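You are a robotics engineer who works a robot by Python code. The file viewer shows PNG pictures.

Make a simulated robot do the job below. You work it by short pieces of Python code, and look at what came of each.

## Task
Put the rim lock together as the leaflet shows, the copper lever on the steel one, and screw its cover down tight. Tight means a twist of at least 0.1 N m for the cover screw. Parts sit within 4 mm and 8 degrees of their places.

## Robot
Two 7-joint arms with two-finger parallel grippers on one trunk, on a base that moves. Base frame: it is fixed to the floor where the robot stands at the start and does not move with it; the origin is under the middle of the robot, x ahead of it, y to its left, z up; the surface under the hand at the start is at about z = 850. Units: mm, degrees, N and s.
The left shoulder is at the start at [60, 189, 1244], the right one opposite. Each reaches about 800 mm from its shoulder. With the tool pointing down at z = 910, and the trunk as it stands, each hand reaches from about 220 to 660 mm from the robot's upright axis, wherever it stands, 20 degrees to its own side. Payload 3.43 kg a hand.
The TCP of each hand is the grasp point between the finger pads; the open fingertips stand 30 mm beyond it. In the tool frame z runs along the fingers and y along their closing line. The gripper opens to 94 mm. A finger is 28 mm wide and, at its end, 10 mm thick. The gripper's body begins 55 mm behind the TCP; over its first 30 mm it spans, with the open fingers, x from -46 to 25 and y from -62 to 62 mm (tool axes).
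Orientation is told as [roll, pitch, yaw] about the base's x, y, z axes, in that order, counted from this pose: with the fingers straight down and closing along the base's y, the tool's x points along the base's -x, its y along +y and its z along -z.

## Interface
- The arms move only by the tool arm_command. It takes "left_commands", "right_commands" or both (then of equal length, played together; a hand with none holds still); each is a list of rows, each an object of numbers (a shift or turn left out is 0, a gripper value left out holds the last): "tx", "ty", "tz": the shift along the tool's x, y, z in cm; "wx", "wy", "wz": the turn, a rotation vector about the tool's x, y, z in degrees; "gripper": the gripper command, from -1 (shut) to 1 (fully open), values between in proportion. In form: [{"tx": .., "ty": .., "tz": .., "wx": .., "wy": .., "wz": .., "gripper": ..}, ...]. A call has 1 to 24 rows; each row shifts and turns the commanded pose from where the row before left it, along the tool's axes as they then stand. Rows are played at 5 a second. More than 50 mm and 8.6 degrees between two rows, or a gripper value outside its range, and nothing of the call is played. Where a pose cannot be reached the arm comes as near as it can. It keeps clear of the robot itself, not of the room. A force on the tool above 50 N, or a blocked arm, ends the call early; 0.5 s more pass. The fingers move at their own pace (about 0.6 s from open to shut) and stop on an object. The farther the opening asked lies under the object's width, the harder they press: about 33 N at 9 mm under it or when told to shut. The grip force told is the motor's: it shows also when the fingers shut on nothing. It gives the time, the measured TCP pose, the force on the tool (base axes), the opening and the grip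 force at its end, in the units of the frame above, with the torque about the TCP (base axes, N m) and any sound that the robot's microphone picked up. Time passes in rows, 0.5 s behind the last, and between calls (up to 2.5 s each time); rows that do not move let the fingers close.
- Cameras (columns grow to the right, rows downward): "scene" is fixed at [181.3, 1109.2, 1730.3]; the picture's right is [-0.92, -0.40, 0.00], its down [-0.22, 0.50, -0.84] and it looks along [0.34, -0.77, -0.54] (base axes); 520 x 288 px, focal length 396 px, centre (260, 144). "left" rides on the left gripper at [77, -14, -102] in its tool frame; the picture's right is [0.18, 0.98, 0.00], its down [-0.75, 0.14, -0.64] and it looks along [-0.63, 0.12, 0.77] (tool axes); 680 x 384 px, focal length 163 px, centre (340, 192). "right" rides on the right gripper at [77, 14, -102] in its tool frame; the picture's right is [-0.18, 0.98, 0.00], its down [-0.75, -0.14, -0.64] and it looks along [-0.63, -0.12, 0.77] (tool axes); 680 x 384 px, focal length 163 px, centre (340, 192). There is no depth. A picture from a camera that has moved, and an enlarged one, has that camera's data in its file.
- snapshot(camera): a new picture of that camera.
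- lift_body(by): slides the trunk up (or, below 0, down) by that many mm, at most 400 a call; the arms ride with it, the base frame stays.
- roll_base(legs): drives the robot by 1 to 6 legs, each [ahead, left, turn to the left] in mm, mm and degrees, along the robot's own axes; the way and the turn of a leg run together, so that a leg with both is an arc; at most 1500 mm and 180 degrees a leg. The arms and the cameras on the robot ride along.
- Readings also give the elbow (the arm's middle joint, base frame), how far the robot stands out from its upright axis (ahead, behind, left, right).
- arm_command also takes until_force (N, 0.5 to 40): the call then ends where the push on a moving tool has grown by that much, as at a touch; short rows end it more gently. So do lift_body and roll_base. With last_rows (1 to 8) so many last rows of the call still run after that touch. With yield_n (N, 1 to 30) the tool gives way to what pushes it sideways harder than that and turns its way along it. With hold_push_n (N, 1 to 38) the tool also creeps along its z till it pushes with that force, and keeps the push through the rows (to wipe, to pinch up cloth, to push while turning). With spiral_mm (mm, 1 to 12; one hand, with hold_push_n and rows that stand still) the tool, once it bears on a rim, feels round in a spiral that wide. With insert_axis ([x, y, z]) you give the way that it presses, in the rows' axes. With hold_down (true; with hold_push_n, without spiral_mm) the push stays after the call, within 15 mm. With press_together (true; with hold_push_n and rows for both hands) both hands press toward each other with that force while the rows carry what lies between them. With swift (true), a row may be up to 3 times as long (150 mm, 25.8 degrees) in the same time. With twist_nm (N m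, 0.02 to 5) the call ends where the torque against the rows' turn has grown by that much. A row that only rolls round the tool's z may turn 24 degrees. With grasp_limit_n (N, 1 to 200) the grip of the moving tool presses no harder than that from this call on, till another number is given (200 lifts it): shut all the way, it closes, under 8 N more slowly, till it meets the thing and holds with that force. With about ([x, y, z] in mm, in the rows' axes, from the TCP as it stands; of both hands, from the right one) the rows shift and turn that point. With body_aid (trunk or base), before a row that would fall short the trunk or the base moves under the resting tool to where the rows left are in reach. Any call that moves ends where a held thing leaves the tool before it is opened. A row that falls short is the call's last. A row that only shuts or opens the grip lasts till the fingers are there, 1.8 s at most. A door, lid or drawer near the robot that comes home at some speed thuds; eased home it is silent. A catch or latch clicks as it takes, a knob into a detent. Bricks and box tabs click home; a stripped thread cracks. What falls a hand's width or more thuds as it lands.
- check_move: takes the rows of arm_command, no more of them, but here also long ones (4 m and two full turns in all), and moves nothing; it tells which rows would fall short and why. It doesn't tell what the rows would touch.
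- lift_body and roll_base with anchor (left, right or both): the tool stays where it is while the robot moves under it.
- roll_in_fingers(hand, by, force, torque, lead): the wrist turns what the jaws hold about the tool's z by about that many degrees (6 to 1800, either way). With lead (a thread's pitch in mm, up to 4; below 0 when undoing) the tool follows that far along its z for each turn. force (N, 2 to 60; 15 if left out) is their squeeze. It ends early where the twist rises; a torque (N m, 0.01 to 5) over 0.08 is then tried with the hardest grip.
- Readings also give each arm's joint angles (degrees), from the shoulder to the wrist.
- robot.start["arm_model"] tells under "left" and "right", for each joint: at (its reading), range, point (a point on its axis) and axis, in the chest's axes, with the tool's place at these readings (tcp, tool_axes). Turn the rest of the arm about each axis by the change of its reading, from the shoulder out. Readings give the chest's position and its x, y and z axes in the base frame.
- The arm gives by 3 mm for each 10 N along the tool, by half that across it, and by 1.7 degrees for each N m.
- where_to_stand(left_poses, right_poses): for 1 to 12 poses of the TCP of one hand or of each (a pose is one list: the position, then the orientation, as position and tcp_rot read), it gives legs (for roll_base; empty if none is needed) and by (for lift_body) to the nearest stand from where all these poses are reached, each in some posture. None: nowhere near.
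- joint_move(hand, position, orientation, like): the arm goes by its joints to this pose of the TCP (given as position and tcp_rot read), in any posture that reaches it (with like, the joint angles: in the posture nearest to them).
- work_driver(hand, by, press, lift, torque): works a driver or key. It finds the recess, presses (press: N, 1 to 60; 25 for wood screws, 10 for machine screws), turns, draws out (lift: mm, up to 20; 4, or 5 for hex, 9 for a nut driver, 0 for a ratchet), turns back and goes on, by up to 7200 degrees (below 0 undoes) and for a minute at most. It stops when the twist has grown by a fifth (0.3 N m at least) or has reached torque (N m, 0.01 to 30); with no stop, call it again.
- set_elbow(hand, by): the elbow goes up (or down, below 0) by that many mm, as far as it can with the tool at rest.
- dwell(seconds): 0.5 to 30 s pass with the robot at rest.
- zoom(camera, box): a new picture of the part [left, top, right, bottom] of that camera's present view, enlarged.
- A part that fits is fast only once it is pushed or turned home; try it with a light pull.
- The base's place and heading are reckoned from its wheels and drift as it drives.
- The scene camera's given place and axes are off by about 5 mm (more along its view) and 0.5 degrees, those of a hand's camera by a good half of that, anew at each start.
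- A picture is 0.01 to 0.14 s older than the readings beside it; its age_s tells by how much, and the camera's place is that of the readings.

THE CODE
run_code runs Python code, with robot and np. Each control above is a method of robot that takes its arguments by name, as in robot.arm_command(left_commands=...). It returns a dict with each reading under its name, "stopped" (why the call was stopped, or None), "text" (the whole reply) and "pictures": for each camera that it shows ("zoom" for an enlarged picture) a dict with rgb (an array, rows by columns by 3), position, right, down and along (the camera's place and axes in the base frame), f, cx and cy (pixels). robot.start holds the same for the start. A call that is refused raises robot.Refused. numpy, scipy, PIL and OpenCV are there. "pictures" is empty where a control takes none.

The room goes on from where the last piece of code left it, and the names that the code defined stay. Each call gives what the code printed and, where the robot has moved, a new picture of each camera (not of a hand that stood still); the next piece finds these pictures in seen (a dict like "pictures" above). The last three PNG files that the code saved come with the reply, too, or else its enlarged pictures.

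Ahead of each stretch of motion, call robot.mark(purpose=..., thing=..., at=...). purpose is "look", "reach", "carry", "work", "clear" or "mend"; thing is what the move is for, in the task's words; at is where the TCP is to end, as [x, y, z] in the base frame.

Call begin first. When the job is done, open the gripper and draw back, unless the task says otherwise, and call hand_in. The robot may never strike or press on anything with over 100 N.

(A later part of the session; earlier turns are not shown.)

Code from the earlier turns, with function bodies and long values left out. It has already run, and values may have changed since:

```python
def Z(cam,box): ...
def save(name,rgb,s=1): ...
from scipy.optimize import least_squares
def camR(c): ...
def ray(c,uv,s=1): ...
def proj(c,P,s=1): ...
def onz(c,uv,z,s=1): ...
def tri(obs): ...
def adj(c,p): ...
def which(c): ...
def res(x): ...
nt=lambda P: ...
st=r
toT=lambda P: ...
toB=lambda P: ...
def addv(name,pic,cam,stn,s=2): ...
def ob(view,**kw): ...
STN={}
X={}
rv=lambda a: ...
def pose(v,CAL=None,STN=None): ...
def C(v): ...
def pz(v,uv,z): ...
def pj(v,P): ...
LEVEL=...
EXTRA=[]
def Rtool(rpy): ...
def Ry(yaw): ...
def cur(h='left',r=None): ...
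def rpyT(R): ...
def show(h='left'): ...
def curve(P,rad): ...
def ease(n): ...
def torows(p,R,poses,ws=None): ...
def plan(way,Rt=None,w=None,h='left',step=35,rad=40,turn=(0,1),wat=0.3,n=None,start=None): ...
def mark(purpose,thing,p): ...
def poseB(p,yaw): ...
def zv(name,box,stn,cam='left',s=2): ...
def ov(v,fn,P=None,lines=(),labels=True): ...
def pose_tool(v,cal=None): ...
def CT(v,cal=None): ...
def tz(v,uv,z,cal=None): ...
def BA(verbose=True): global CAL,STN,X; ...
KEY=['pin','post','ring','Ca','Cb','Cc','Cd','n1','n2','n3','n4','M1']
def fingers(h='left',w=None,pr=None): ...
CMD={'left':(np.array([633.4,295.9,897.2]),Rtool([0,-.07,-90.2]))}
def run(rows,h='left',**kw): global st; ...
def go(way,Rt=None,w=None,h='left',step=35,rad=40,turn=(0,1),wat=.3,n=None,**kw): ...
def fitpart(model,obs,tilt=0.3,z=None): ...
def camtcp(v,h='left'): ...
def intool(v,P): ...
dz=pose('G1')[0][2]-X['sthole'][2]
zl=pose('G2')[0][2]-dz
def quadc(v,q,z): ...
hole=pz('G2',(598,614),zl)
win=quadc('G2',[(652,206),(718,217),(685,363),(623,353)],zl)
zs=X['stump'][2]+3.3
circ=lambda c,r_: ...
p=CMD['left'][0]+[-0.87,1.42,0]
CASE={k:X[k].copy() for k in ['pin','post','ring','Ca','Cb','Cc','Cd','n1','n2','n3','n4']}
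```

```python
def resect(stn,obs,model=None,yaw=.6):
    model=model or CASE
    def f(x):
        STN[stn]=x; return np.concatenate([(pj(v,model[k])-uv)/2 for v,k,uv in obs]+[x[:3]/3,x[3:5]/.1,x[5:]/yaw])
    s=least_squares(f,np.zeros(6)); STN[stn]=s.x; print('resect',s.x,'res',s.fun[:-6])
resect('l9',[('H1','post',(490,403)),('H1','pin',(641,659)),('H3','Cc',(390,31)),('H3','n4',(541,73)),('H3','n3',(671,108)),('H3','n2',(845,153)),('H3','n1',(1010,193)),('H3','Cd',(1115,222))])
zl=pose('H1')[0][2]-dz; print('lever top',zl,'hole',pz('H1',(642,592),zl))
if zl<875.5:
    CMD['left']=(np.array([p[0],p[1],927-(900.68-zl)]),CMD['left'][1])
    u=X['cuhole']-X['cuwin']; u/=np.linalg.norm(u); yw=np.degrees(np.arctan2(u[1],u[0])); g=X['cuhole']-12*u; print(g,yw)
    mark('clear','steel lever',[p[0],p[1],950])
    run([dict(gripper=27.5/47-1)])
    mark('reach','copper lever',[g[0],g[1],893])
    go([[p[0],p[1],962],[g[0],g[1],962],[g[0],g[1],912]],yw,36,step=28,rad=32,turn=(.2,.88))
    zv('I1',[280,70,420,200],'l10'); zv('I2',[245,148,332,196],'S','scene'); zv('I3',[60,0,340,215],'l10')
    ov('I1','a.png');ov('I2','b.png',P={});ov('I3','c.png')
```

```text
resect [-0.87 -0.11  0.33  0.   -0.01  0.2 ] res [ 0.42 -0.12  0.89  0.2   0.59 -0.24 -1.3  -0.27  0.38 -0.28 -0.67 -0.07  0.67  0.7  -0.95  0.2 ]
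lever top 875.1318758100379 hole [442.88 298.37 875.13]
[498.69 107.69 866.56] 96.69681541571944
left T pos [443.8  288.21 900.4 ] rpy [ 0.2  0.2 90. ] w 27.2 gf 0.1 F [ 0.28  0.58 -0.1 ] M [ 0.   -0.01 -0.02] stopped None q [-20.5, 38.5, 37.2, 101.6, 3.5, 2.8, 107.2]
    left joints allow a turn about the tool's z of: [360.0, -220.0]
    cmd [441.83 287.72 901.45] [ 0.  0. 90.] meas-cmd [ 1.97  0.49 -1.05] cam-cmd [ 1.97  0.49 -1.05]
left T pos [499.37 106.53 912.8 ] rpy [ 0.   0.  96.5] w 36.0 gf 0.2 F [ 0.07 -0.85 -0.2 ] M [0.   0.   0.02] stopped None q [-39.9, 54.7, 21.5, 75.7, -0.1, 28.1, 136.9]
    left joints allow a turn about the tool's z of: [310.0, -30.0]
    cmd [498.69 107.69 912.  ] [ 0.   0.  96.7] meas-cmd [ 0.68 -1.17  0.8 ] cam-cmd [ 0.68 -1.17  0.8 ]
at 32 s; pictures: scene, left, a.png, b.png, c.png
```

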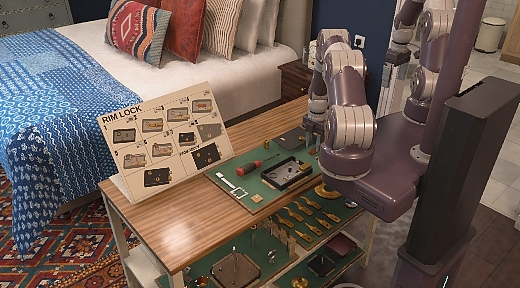

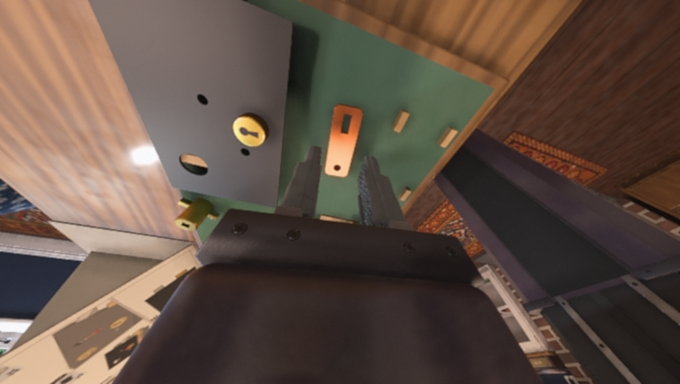

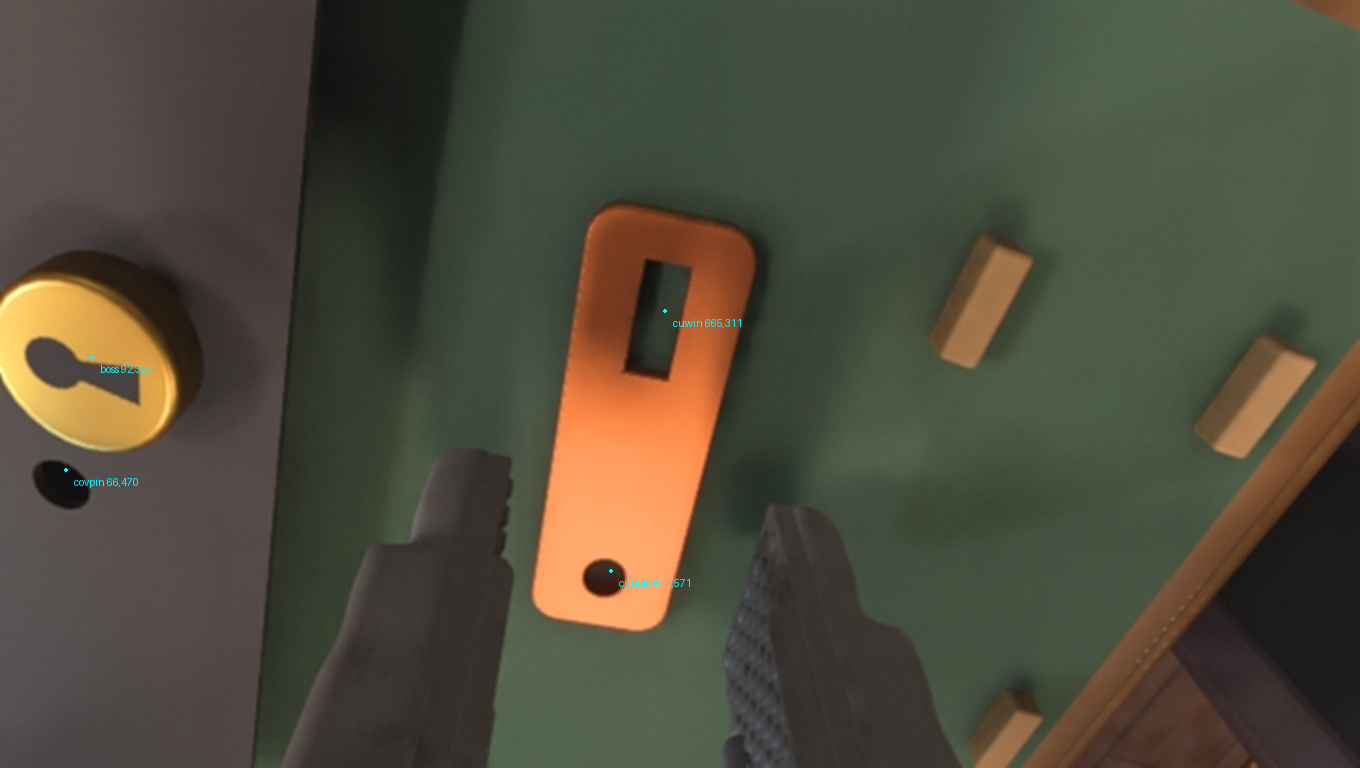

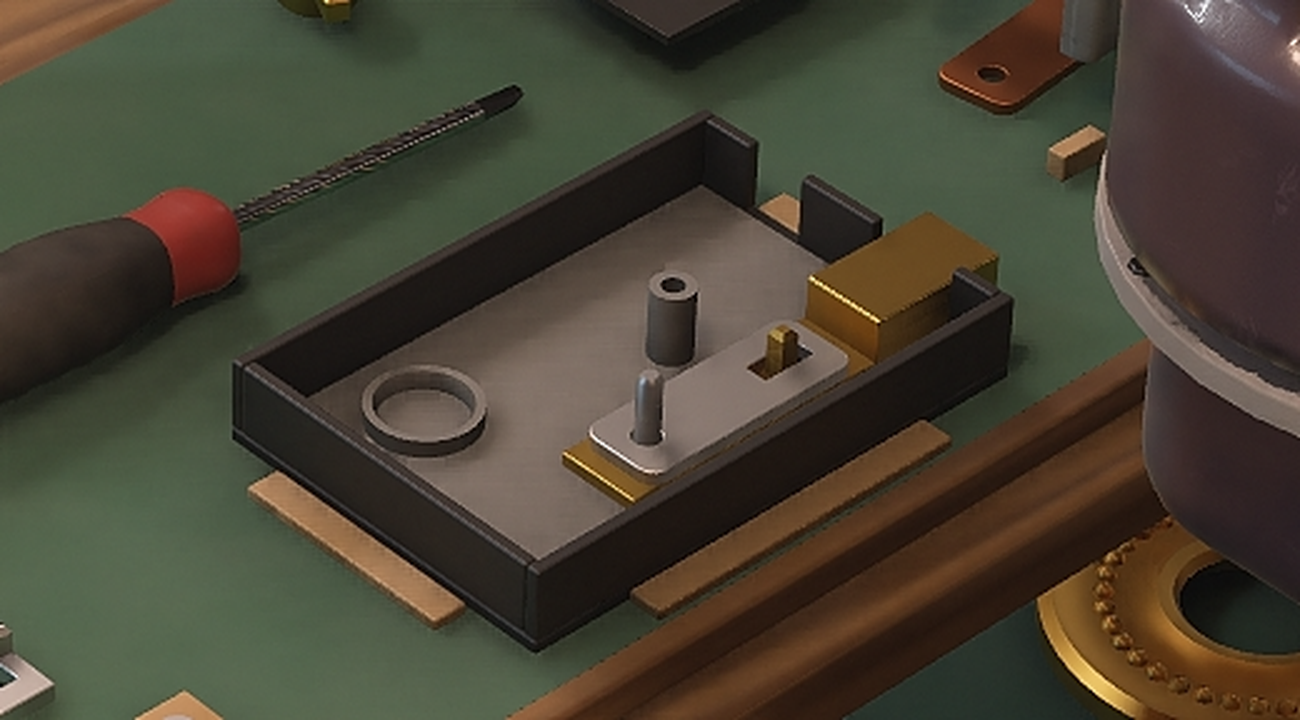

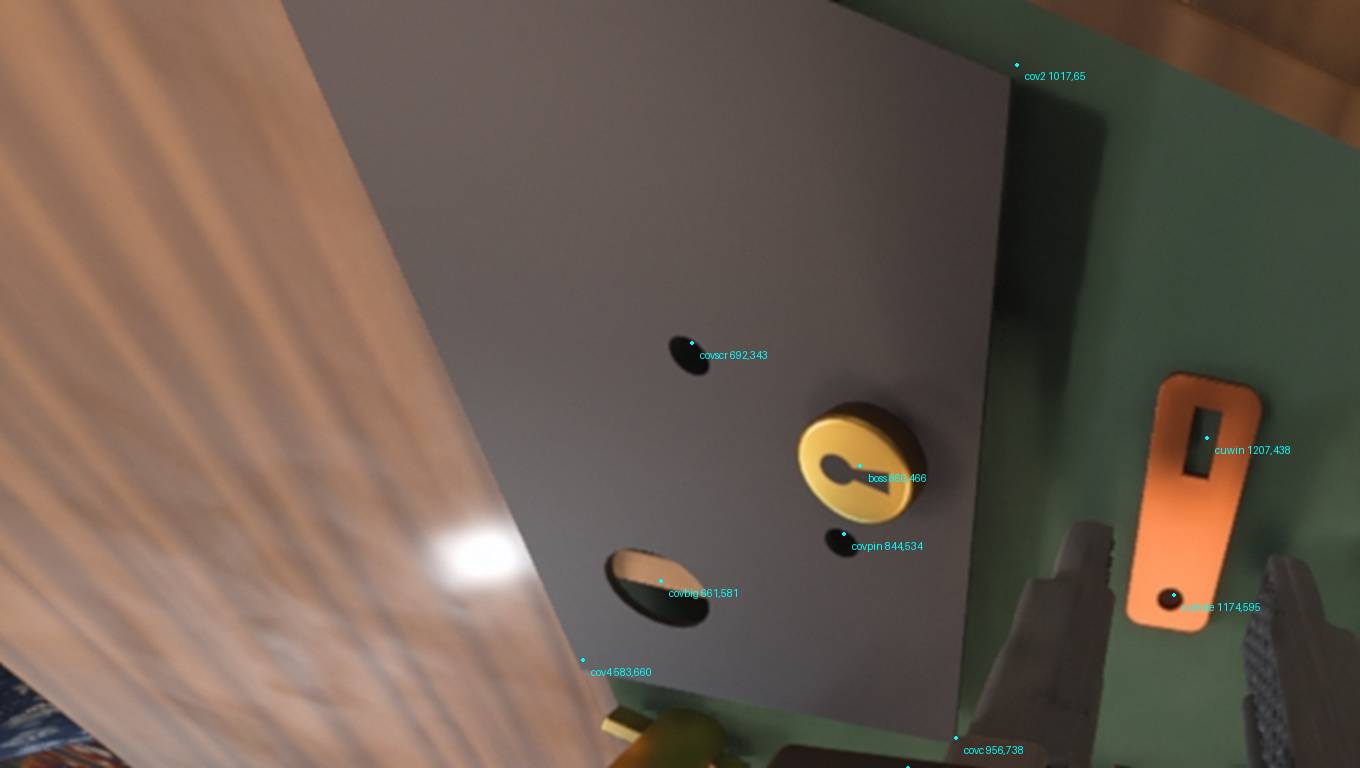

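```python
ob('I1',cuhole=(604,578),cuwin=(657,321),covpin=(62,484)); ob('I3',covscr=(690,355),cov2=(1011,78),covbig=(657,588),boss=(856,470),covc=(954,742))
BA(['pin','cuhole','cuwin','boss','covpin','covscr','covbig','covc','cov2','cov3','cov4']); print(STN['l10'])
CASE={k:X[k].copy() for k in CASE}
CN=fitpart(CASE,[('I2','pin',(651,373)),('I2','post',(673,285)),('I2','ring',(424,404)),('I2','Ca',(534,570)),('I2','Cb',(233,362)),('I2','Cd',(1014,297)),('I2','Cc',(708,110))],z=('pin',CASE['pin'][2],.05),tilt=.02)
a,b=intool('I1',X['cuhole']),intool('I1',X['cuwin']); print(a,b,CN['pin'])
p,R=CMD['left']; g=p+R@np.array([a[0]+12,a[1]*.73+b[1]*.27,0]); dy=np.degrees(np.arctan2(b[1]-a[1],b[0]-a[0])); print(g,dy)
if np.linalg.norm(g-p)<3 and abs(dy)<2:
    mark('reach','copper lever',[g[0],g[1],892.6])
    go([[g[0],g[1],890]],R@rv([0,0,dy]),step=3.5,until_force=2.5)
    zv('J0',[290,90,410,200],'l11'); zc=(camtcp('J0')[2]+cur()[0][2])/2; print(zc)
    if st['stopped'] and zc<894.5:
        CMD['left']=(np.array([g[0],g[1],892.6]),CMD['left'][1])
        run([dict(tz=-.03,gripper=-1),dict()])
        zv('J1',[210,80,410,215],'l12')
        if 20<st['left_width']<25:
            q=CN['pin']-[0,12,0]
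            mark('carry','copper lever',[q[0],q[1],903.5])
            go([[g[0],g[1],955],[q[0],q[1],955],[q[0],q[1],927]],90,step=25,rad=30,turn=(.15,.9))
            zv('J2',[290,90,410,200],'l13'); zv('J3',[170,15,430,215],'l13')
            ov('J1','a.png'); ov('J2','b.png',P=CN); ov('J3','c.png',P=CN)
```

```text
rms 0.5429011461598057 {'scene': array([-0.86,  8.53,  4.37, -0.44,  0.  ,  0.02]), 'left': array([-0.84,  0.27,  4.51,  0.02, -0.03, -0.16]), 'right': array([-2.42, -1.19, -1.85, -0.08,  0.13,  0.1 ]), 'odo': array([0.99, 2.47, 0.07])} sd left [0.31 0.56 0.64 0.1  0.09 0.1 ]
  outlier LA Ca [0.15 3.03]
  outlier R1 ring [-0.34  2.51]
pin [442.62 298.8  892.67] [0.39 0.37 0.66]
cuhole [497.53 119.96 866.54] [0.52 0.52 0.65]
cuwin [502.61  76.4  866.54] [0.56 0.56 0.65]
boss [572.33  96.39 888.7 ] [0.56 0.54 0.73]
covc [550.52 183.98 879.06] [0.44 0.43 0.67]
cov2 [550.38  29.02 879.13] [0.64 0.63 0.68]
cov3 [653.92  28.65 879.13] [0.82 0.78 0.69]
covpin [580.3  120.53 879.18] [0.54 0.52 0.68]
covscr [606.79  86.52 879.18] [0.61 0.58 0.68]
covbig [626.41 148.22 879.14] [0.56 0.52 0.68]
cov4 [654.46 183.85 878.55] [1.92 1.35 1.52]
[-0.4  -0.79 -0.3  -0.03  0.03 -0.02]
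fit [-1.47 -0.47 -0.    0.    0.   -0.16] res [-0.35  0.04  0.51 -0.54  0.49  0.07  0.23  1.23 -0.53 -0.7  -0.17  0.35 -0.18 -0.65  0.05  0.09 -0.01]
[-13.71  -0.83  44.84] [30.15 -0.95 44.85] [441.26 298.4  892.67]
[499.35 109.49 912.  ] -0.1596538476863577
left T pos [499.7  109.34 891.2 ] rpy [ 0.   0.  96.5] w 36.0 gf 0.1 F [ 0.06 -1.3   0.6 ] M [-0.02 -0.03  0.02] stopped stopped in row 9 (left hand): the force on the tool changed by as much as was asked; the commanded pose now lies on the row's line, as far along as the tool got q [-39.6, 57.7, 21.8, 73.7, -0.1, 26.7, 136.6]
    left joints allow a turn about the tool's z of: [310.0, -30.0]
    stopped in row 9 (left hand): the force on the tool changed by as much as was asked; the commanded pose now lies on the row's line, as far along as the tool got
    cmd [499.35 109.49 890.  ] [ 0.    0.   96.86] meas-cmd [ 0.36 -0.15  1.2 ] cam-cmd [ 0.36 -0.15  1.2 ]
891.7
left T pos [499.85 109.74 891.2 ] rpy [ 0.   0.  96.6] w 23.0 gf 32.8 F [ 0.31 -0.19 -0.7 ] M [-0.01 -0.02  0.01] stopped None q [-39.6, 57.7, 21.8, 73.7, -0.1, 26.8, 136.6]
    left joints allow a turn about the tool's z of: [310.0, -30.0]
    cmd [499.35 109.49 892.9 ] [ 0.    0.   96.86] meas-cmd [ 0.5   0.25 -1.7 ] cam-cmd [ 0.5   0.25 -1.7 ]
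left T pos [442.15 286.54 926.7 ] rpy [-0.1  0.2 90. ] w 23.0 gf 32.4 F [0.05 0.36 0.  ] M [ 0.   -0.01 -0.01] stopped None q [-20.8, 33.1, 37.1, 104.6, 1.6, 5.0, 109.6]
    left joints allow a turn about the tool's z of: [360.0, -220.0]
    cmd [441.26 286.4  927.  ] [ 0.  0. 90.] meas-cmd [ 0.89  0.15 -0.3 ] cam-cmd [ 0.89  0.15 -0.3 ]
at 38 s; pictures: scene, left, a.png, b.png, c.png
```

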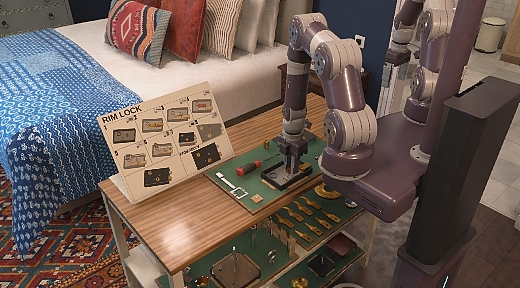

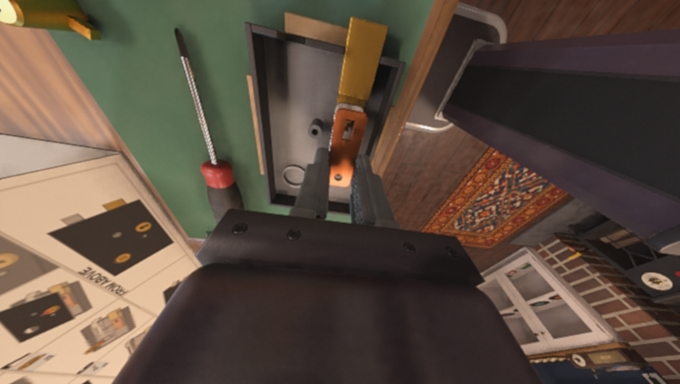

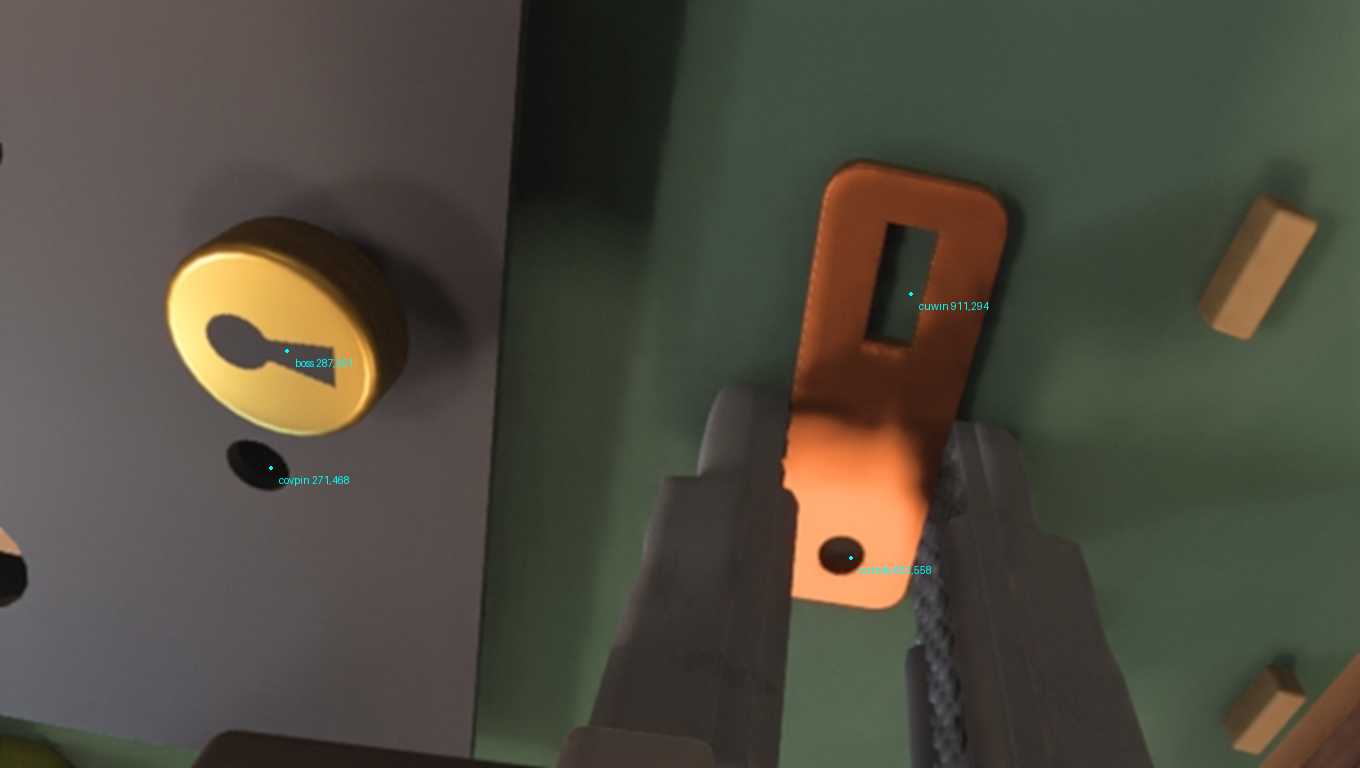

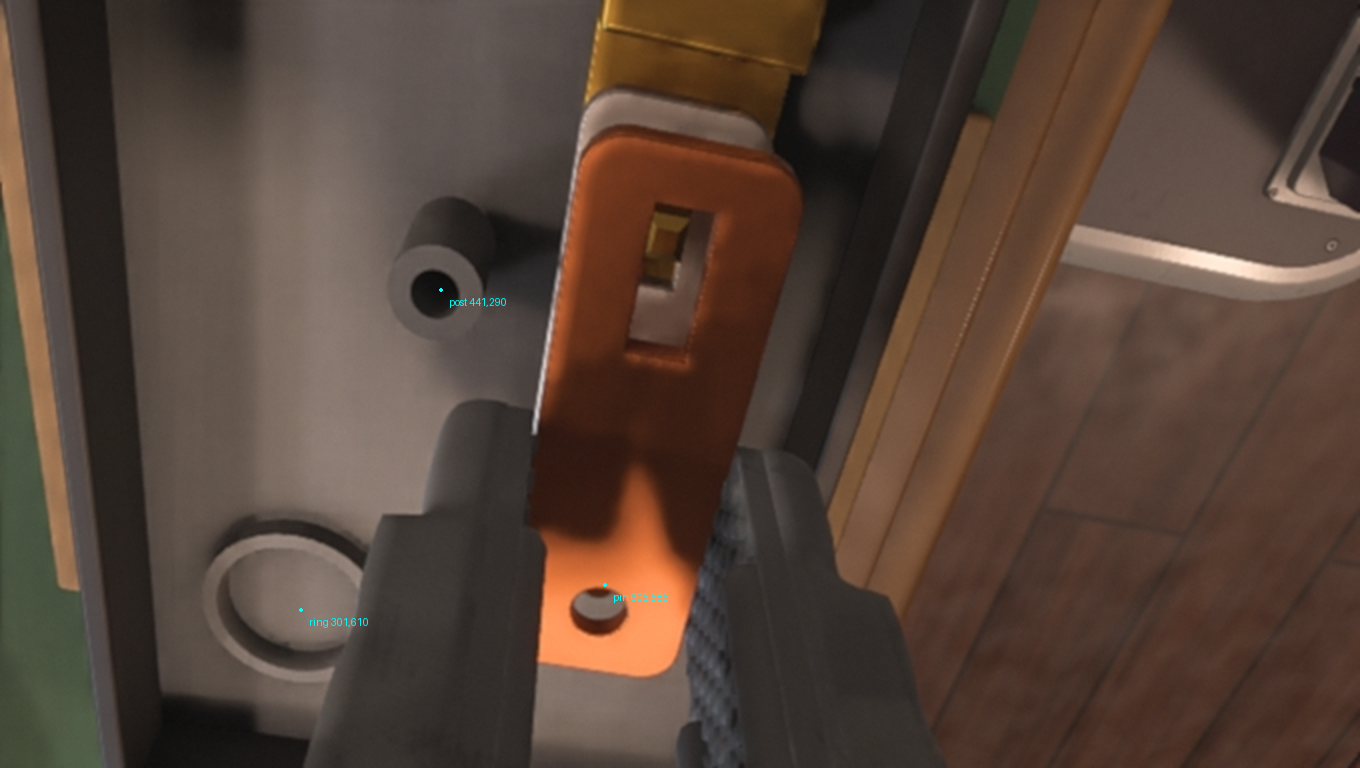

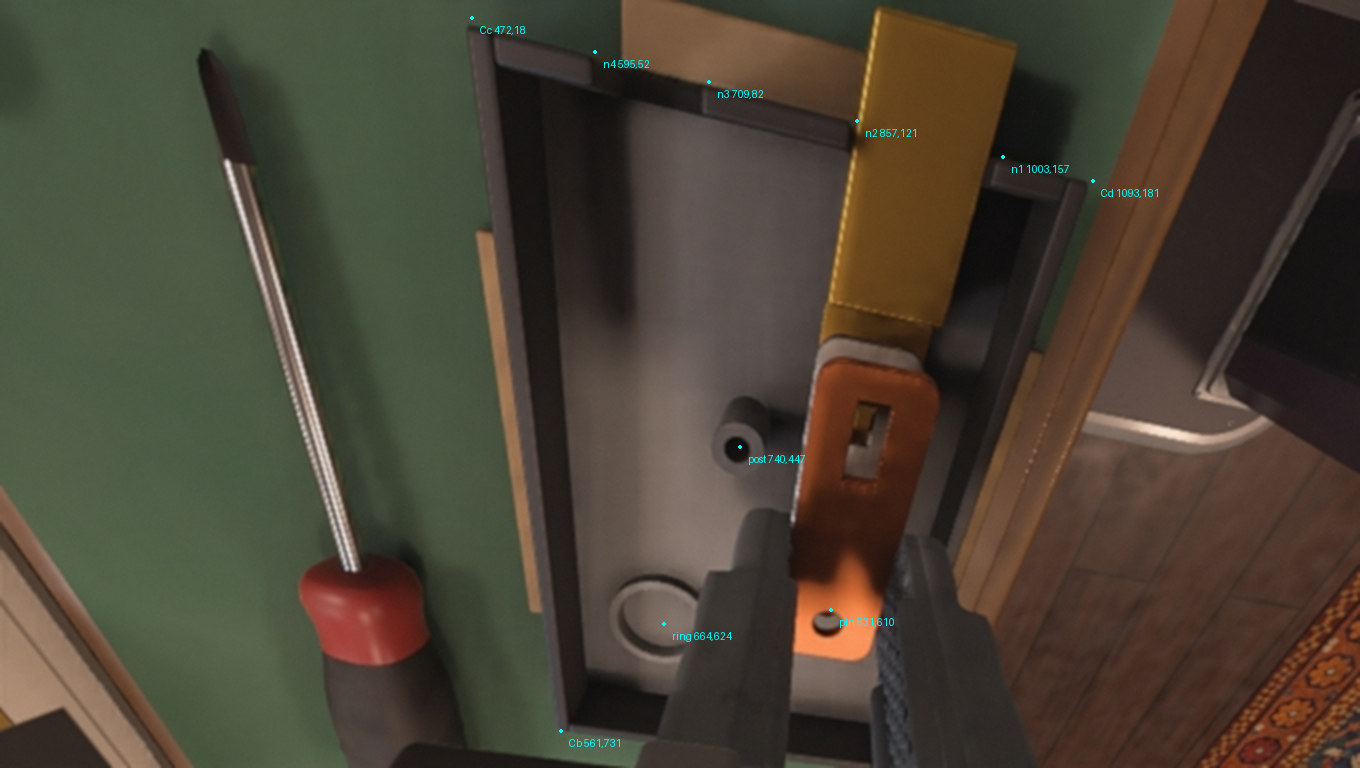

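```python
resect('l13',[('J2','post',(435,294)),('J3','Cc',(468,26)),('J3','n4',(592,58)),('J3','n3',(704,87)),('J3','n2',(852,125)),('J3','n1',(997,158)),('J3','Cd',(1088,182)),('J3','Cb',(561,730))],CN)
zl=pose('J2')[0][2]-dz
hole=pz('J2',(599,611),zl); win=quadc('J2',[(654,203),(719,213),(688,361),(625,351)],zl); stp=pz('J2',(665,238),zs)
print('hole',hole,'pin',CN['pin'],'win',win,'stump',stp,'len',np.linalg.norm(hole-win))
d=CN['pin']-hole; dyw=np.degrees(((stp-win)[0]-d[0])/43.8); print(d,dyw)
if np.abs(d[:2]).max()<2.5 and abs(dyw)<1.5:
    p=CMD['left'][0]+[d[0]+np.radians(dyw)*12,d[1],0]
    mark('carry','copper lever',[p[0],p[1],903.5])
    go([[p[0],p[1],925.2],[p[0],p[1],901.5]],90+dyw,step=4.5,rad=.8,turn=(0,.2),until_force=3)
    zv('K1',[270,70,420,210],'l14'); zv('K2',[245,148,332,196],'S','scene'); print(camtcp('K1')); ov('K1','a.png',P=CN);ov('K2','b.png',P={})
```

```text
resect [-0.8  -0.64  0.33  0.01 -0.01 -0.27] res [ 0.66 -0.42  0.31 -0.66 -0.45  0.18 -0.12 -0.08 -0.44 -0.33  0.13  0.58 -0.42  0.5   0.22  0.87]
hole [441.79 296.76 900.99] pin [441.26 298.4  892.67] win [441.59 253.25 900.99] stump [441.37 254.26 881.7 ] len 43.510909018218314
[-0.53  1.63 -8.33] 0.40106261277235833
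left T pos [442.13 287.53 904.7 ] rpy [-0.1  0.  90.5] w 23.0 gf 33.0 F [ 0.97  1.23 -1.4 ] M [ 0.01 -0.04  0.03] stopped stopped in row 9 (left hand): the force on the tool changed by as much as was asked; the commanded pose now lies on the row's line, as far along as the tool got q [-20.7, 36.9, 38.2, 101.9, 2.1, 2.8, 109.5]
    left joints allow a turn about the tool's z of: [360.0, -220.0]
    stopped in row 9 (left hand): the force on the tool changed by as much as was asked; the commanded pose now lies on the row's line, as far along as the tool got
    cmd [440.82 288.03 901.5 ] [ 0.   0.  90.4] meas-cmd [ 1.31 -0.5   3.2 ] cam-cmd [ 1.31 -0.5   3.2 ]
[441.38 287.76 904.6 ]
at 40 s; pictures: scene, left, a.png, b.png
```

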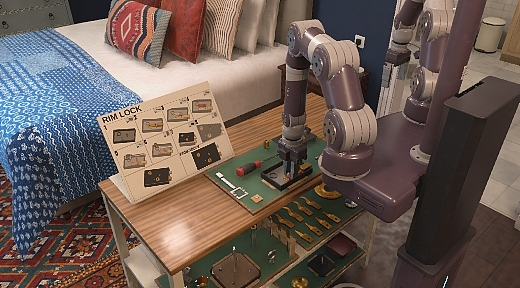

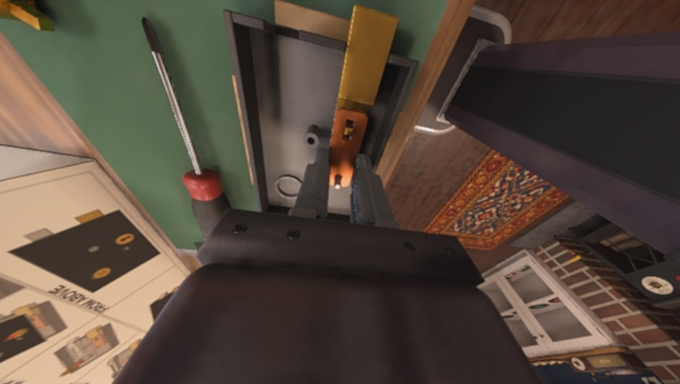

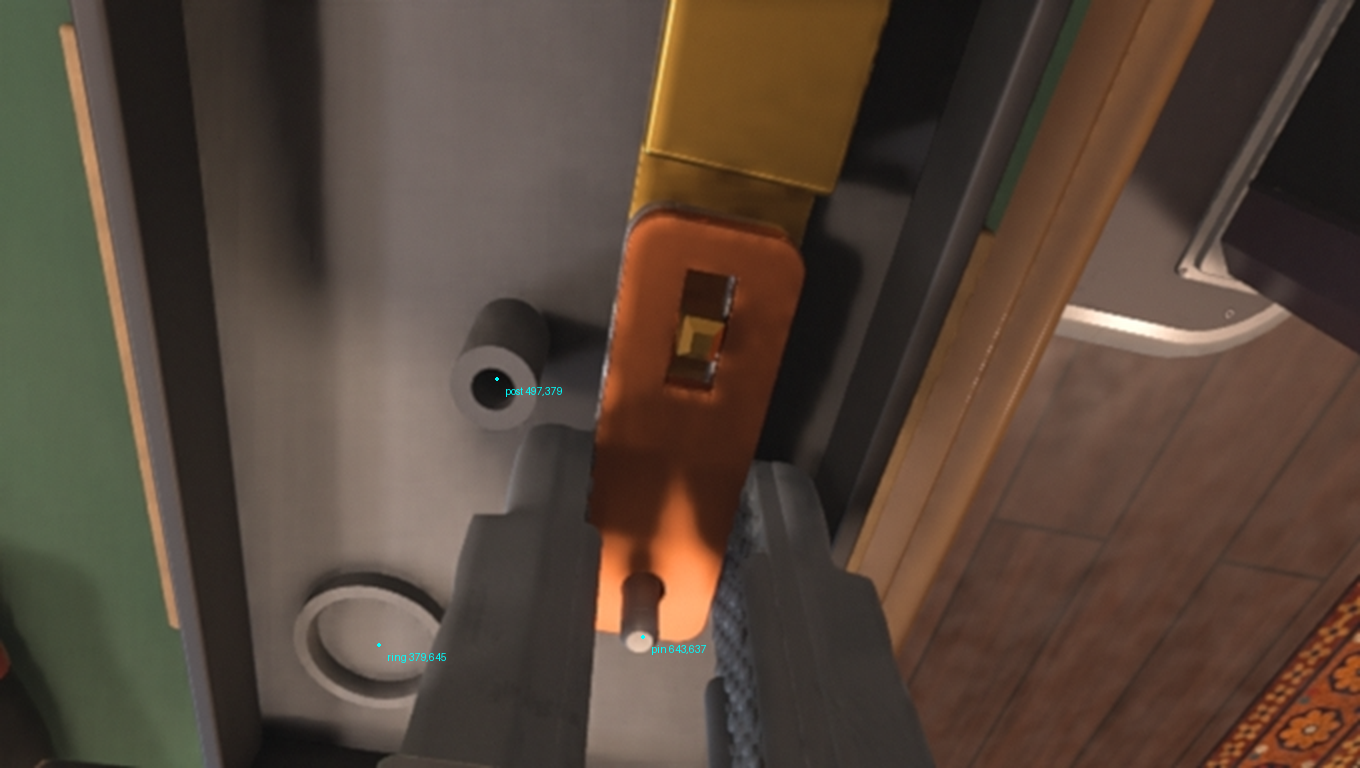

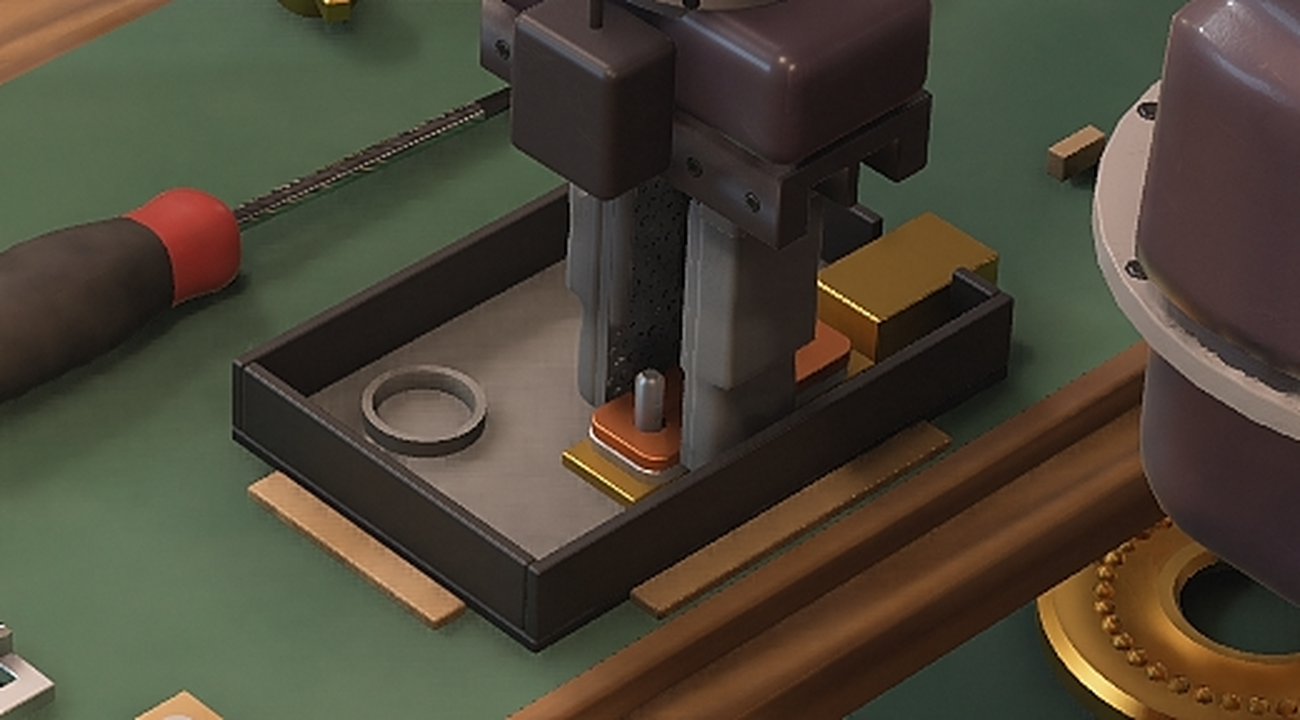

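```python
zf=X['latchc1'][2]
print([pz('LD',q,zf) for q in [(618,486),(771,516),(713,687),(568,661)]])
for a,b in [((592,547),(667,415)),((571,622),(630,388)),((774,583),(549,479)),((749,656),(512,450)),((611,722),(543,381)),((653,729),(514,399))]: print(tri([(C('LD'),a,2),(C('S1'),b,2.5)]))
CMD['left']=(np.array([p[0]+.6,p[1]-.2,904.4]),CMD['left'][1]); p=CMD['left'][0]
mark('clear','copper lever',[p[0],p[1],950])
run([dict(gripper=27/47-1)])
g=np.array([535,473.1,895])
mark('reach','latch',g)
go([[p[0],p[1],968],[g[0],g[1],968],[g[0],g[1],918]],0,26,step=28,rad=35,turn=(.17,.9))
zv('M1v',[260,50,440,215],'l15'); zv('M2v',[245,148,332,196],'S','scene'); zv('M3v',[20,0,400,200],'l15')
ov('M1v','a.png');ov('M2v','b.png',P={});ov('M3v','c.png')
```

```text
[array([477.83, 457.6 , 866.99]), array([477.82, 487.62, 866.99]), array([511.22, 487.82, 866.99]), array([511.37, 457.73, 866.99])]
(array([487.74, 454.72, 873.17]), array([0.12, 0.12]))
(array([501.96, 454.82, 872.77]), array([0.02, 0.02]))
(array([487.86, 490.58, 873.25]), array([0.07, 0.07]))
(array([501.97, 490.71, 873.24]), array([0.02, 0.02]))
(array([519.6 , 468.29, 871.63]), array([0.59, 0.59]))
(array([519.7 , 477.2 , 870.86]), array([0.66, 0.66]))
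left T pos [441.69 287.76 904.3 ] rpy [ 0.  -0.1 90.5] w 27.2 gf 0.0 F [-0.69 -0.88 -0.4 ] M [-0.03 -0.03  0.01] stopped None q [-20.7, 37.1, 38.2, 101.9, 1.6, 2.8, 110.0]
    left joints allow a turn about the tool's z of: [360.0, -220.0]
    cmd [441.42 287.83 904.4 ] [ 0.   0.  90.4] meas-cmd [ 0.27 -0.07 -0.1 ] cam-cmd [ 0.27 -0.07 -0.1 ]
left T pos [534.04 473.1  916.4 ] rpy [ 0.   0.  -0.3] w 27.2 gf 0.0 F [ 0.57 -0.73 -0.5 ] M [ 0.   -0.01 -0.02] stopped None q [11.5, 43.7, 29.9, 88.9, 0.2, 17.5, -11.6]
    left joints allow a turn about the tool's z of: [160.0, -180.0]
    cmd [535.  473.1 918. ] [ 0.  0. -0.] meas-cmd [-0.96  0.   -1.6 ] cam-cmd [-0.96  0.   -1.6 ]
at 45 s; pictures: scene, left, a.png, b.png, c.png
```

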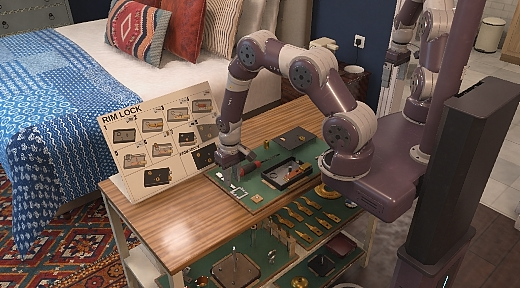

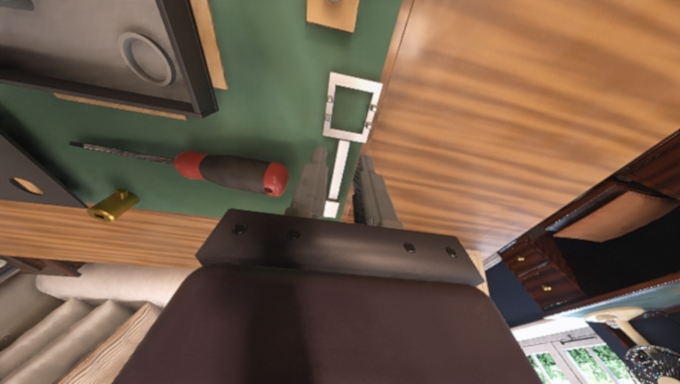

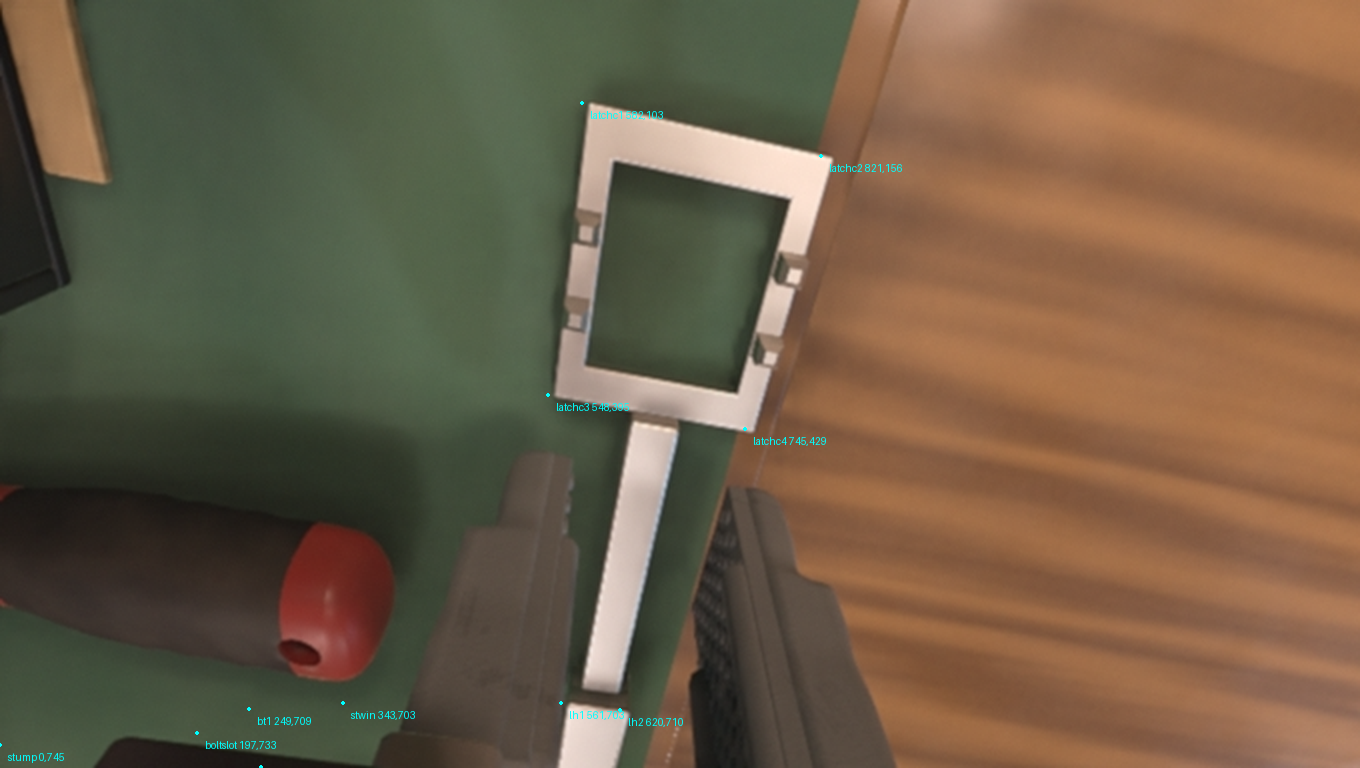

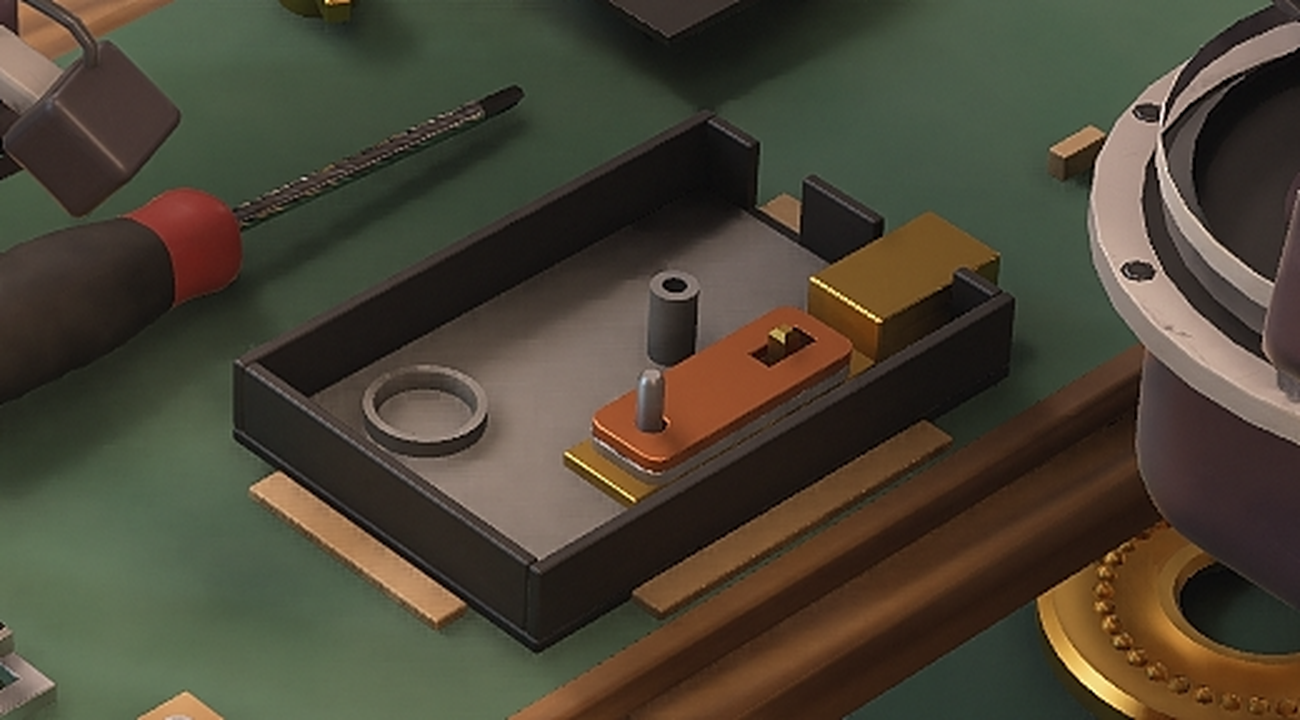

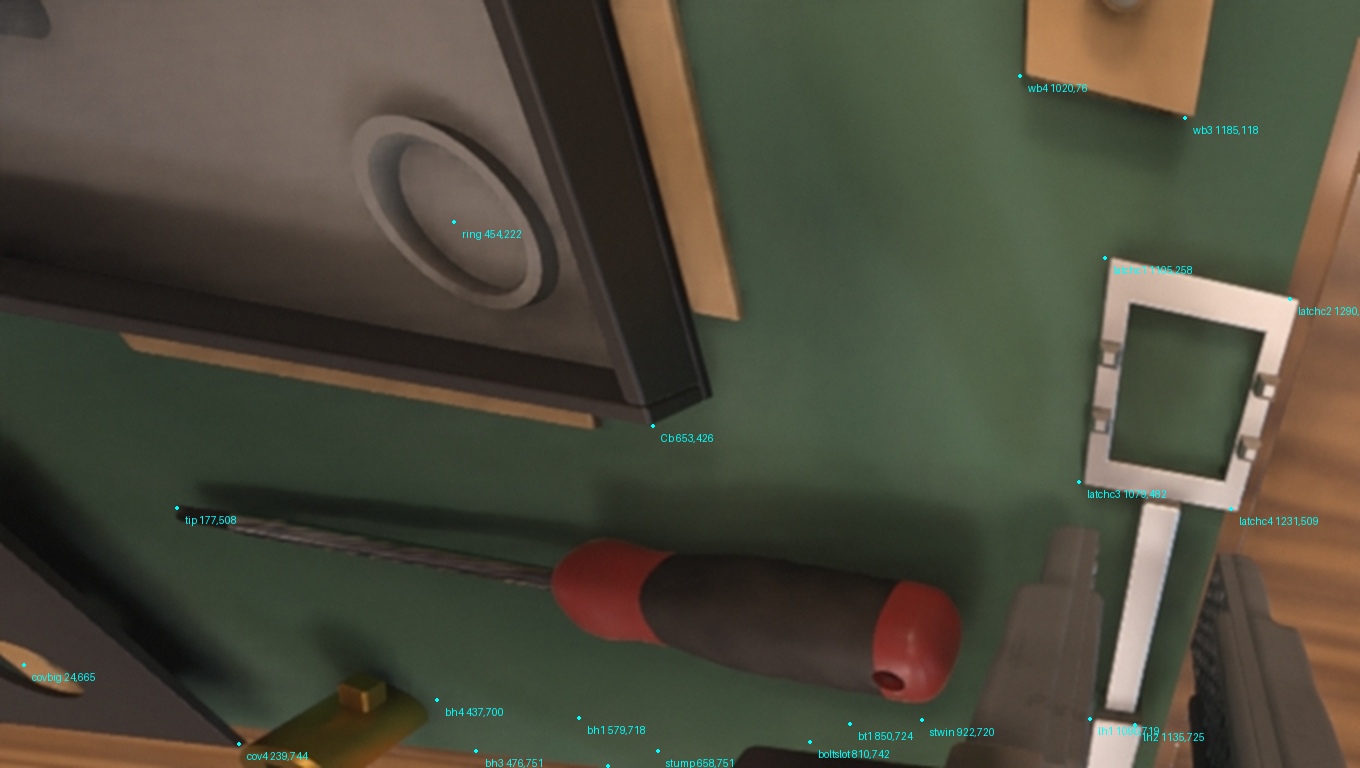

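```python
ob('M1v',latchc1=(589,102),latchc2=(833,158),latchc3=(554,396),latchc4=(754,432),lh1=(567,703),lh2=(629,712),g1=(586,233),g2=(575,320),g3=(795,276),g4=(772,357),w1=(613,161),w2=(791,200),w3=(738,393),w4=(586,364))
ob('LD',g1=(592,547),g2=(571,622),g3=(774,583),g4=(749,656),w1=(618,486),w2=(771,516),w3=(713,687),w4=(568,661))
ob('S1',g1=(667,415),g2=(630,388),g3=(549,479),g4=(512,450))
ob('M3v',wb4=(1025,74),wb3=(1194,116))
LEVEL[7]+=['w1','w2','w3','w4']; LEVEL.append(['g1','g2','g3','g4'])
LK=['latchc1','latchc2','latchc3','latchc4','w1','w2','w3','w4','g1','g2','g3','g4','lh1','lh2','lh3','lh4']
BA(LK+['screw','wb1','wb2','wb3','wb4','pin']); print(STN['l15'])
LM={k:X[k].copy() for k in LK}
LM['fc']=np.mean([X[k] for k in LK[:8]],0); LM['hc']=np.mean([X[k] for k in LK[12:]],0)
a,b=intool('M1v',LM['fc']),intool('M1v',LM['hc']); print(a,b)
p,R=CMD['left']; g=p+R@np.array([a[0]-39.5,a[1]*.63+b[1]*.37,a[2]+4.4-32]); dy=np.degrees(np.arctan2(a[1]-b[1],a[0]-b[0])); print(g,dy)
if np.linalg.norm((g-p)[:2])<3 and abs(dy)<2:
    mark('reach','latch',g)
    go([g],R@rv([0,0,dy]),step=9)
    run([dict(gripper=-1),dict()])
    zv('N1',[270,50,440,190],'l16')
    if 7<st['left_width']<11:
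        q=CN['ring']-[0,39.5,0]
        mark('carry','latch',[q[0],q[1],898])
        go([[g[0],g[1],962],[q[0],q[1],962],[q[0],q[1],924]],-90,step=25,rad=30,turn=(.18,.88))
        zv('N2',[270,50,440,190],'l17'); zv('N3',[200,10,460,220],'l17')
        ov('N1','a.png'); ov('N2','b.png',P=CN); ov('N3','c.png',P=CN)
```

```text
rms 0.5297402274505955 {'scene': array([-1.  ,  8.21,  3.55, -0.45,  0.  ,  0.02]), 'left': array([-0.84,  0.24,  4.47,  0.  , -0.04, -0.15]), 'right': array([-2.59, -1.19, -2.01, -0.08,  0.12,  0.12]), 'odo': array([0.84, 2.44, 0.08])} sd left [0.3  0.56 0.62 0.1  0.09 0.1 ]
  outlier LA Ca [0.14 3.04]
  outlier R1 ring [-0.36  2.51]
pin [442.57 298.88 892.69] [0.38 0.36 0.66]
screw [432.91 449.45 876.55] [0.5  0.5  0.74]
latchc1 [470.8  452.61 867.05] [0.47 0.45 0.67]
latchc2 [470.81 492.74 867.02] [0.51 0.5  0.67]
latchc3 [518.51 452.52 867.03] [0.48 0.43 0.68]
latchc4 [518.33 493.13 867.04] [0.52 0.47 0.68]
lh1 [590.4  464.94 878.3 ] [0.47 0.43 0.67]
lh2 [590.29 479.94 878.31] [0.52 0.47 0.67]
lh3 [616.07 480.14 878.3 ] [0.51 0.48 0.67]
lh4 [616.06 465.08 878.29] [0.49 0.45 0.67]
wb1 [417.83 434.68 869.66] [0.51 0.52 0.71]
wb2 [417.87 464.26 869.7 ] [0.53 0.53 0.71]
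wb3 [447.69 464.2  869.71] [0.5  0.48 0.7 ]
wb4 [447.84 434.48 869.71] [0.47 0.46 0.7 ]
g1 [487.78 454.83 873.19] [0.49 0.45 0.7 ]
g2 [501.82 454.91 873.17] [0.49 0.44 0.71]
g3 [487.85 490.86 873.2 ] [0.52 0.49 0.7 ]
g4 [501.83 491.   873.21] [0.53 0.48 0.7 ]
w1 [477.82 457.63 867.04] [0.49 0.48 0.68]
w2 [477.84 487.94 867.03] [0.52 0.52 0.68]
w3 [511.28 488.02 867.04] [0.54 0.51 0.68]
w4 [511.28 457.83 867.04] [0.51 0.47 0.68]
[ 0.24 -1.1  -0.83 -0.04 -0.02 -0.05]
[39.6   0.63 50.14] [-69.02   1.    38.92]
[534.9  473.87 895.46] -0.19403432827202718
left T pos [533.88 474.14 893.5 ] rpy [-0.   0.2  0.2] w 27.2 gf 0.0 F [-0.13  0.05  0.2 ] M [ 0.   -0.01 -0.01] stopped None q [11.6, 47.6, 30.3, 86.2, 0.0, 16.1, -11.0]
    left joints allow a turn about the tool's z of: [160.0, -180.0]
    cmd [534.9  473.87 895.46] [0.   0.   0.19] meas-cmd [-1.01  0.27 -1.96] cam-cmd [-1.01  0.27 -1.96]
left T pos [533.98 474.4  893.9 ] rpy [-0.   0.2  0.2] w 9.5 gf 32.9 F [0.59 0.17 1.  ] M [-0.   -0.01  0.03] stopped None q [11.6, 47.6, 30.2, 86.1, 0.0, 16.2, -11.0]
    left joints allow a turn about the tool's z of: [160.0, -180.0]
    cmd [534.9  473.87 895.46] [0.   0.   0.19] meas-cmd [-0.92  0.54 -1.56] cam-cmd [-0.92  0.54 -1.56]
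left T pos [486.11 287.85 923.7 ] rpy [  0.1   0.1 -89.7] w 9.5 gf 33.4 F [-0.45  0.01 -0.7 ] M [0.08 0.   0.05] stopped None q [-18.3, 37.5, 34.3, 96.1, -0.5, 11.8, -70.7]
    left joints allow a turn about the tool's z of: [100.0, -240.0]
    cmd [486.75 286.82 924.  ] [  0.   0. -90.] meas-cmd [-0.64  1.03 -0.3 ] cam-cmd [-0.64  1.03 -0.3 ]
at 51 s; pictures: scene, left, a.png, b.png, c.png
```

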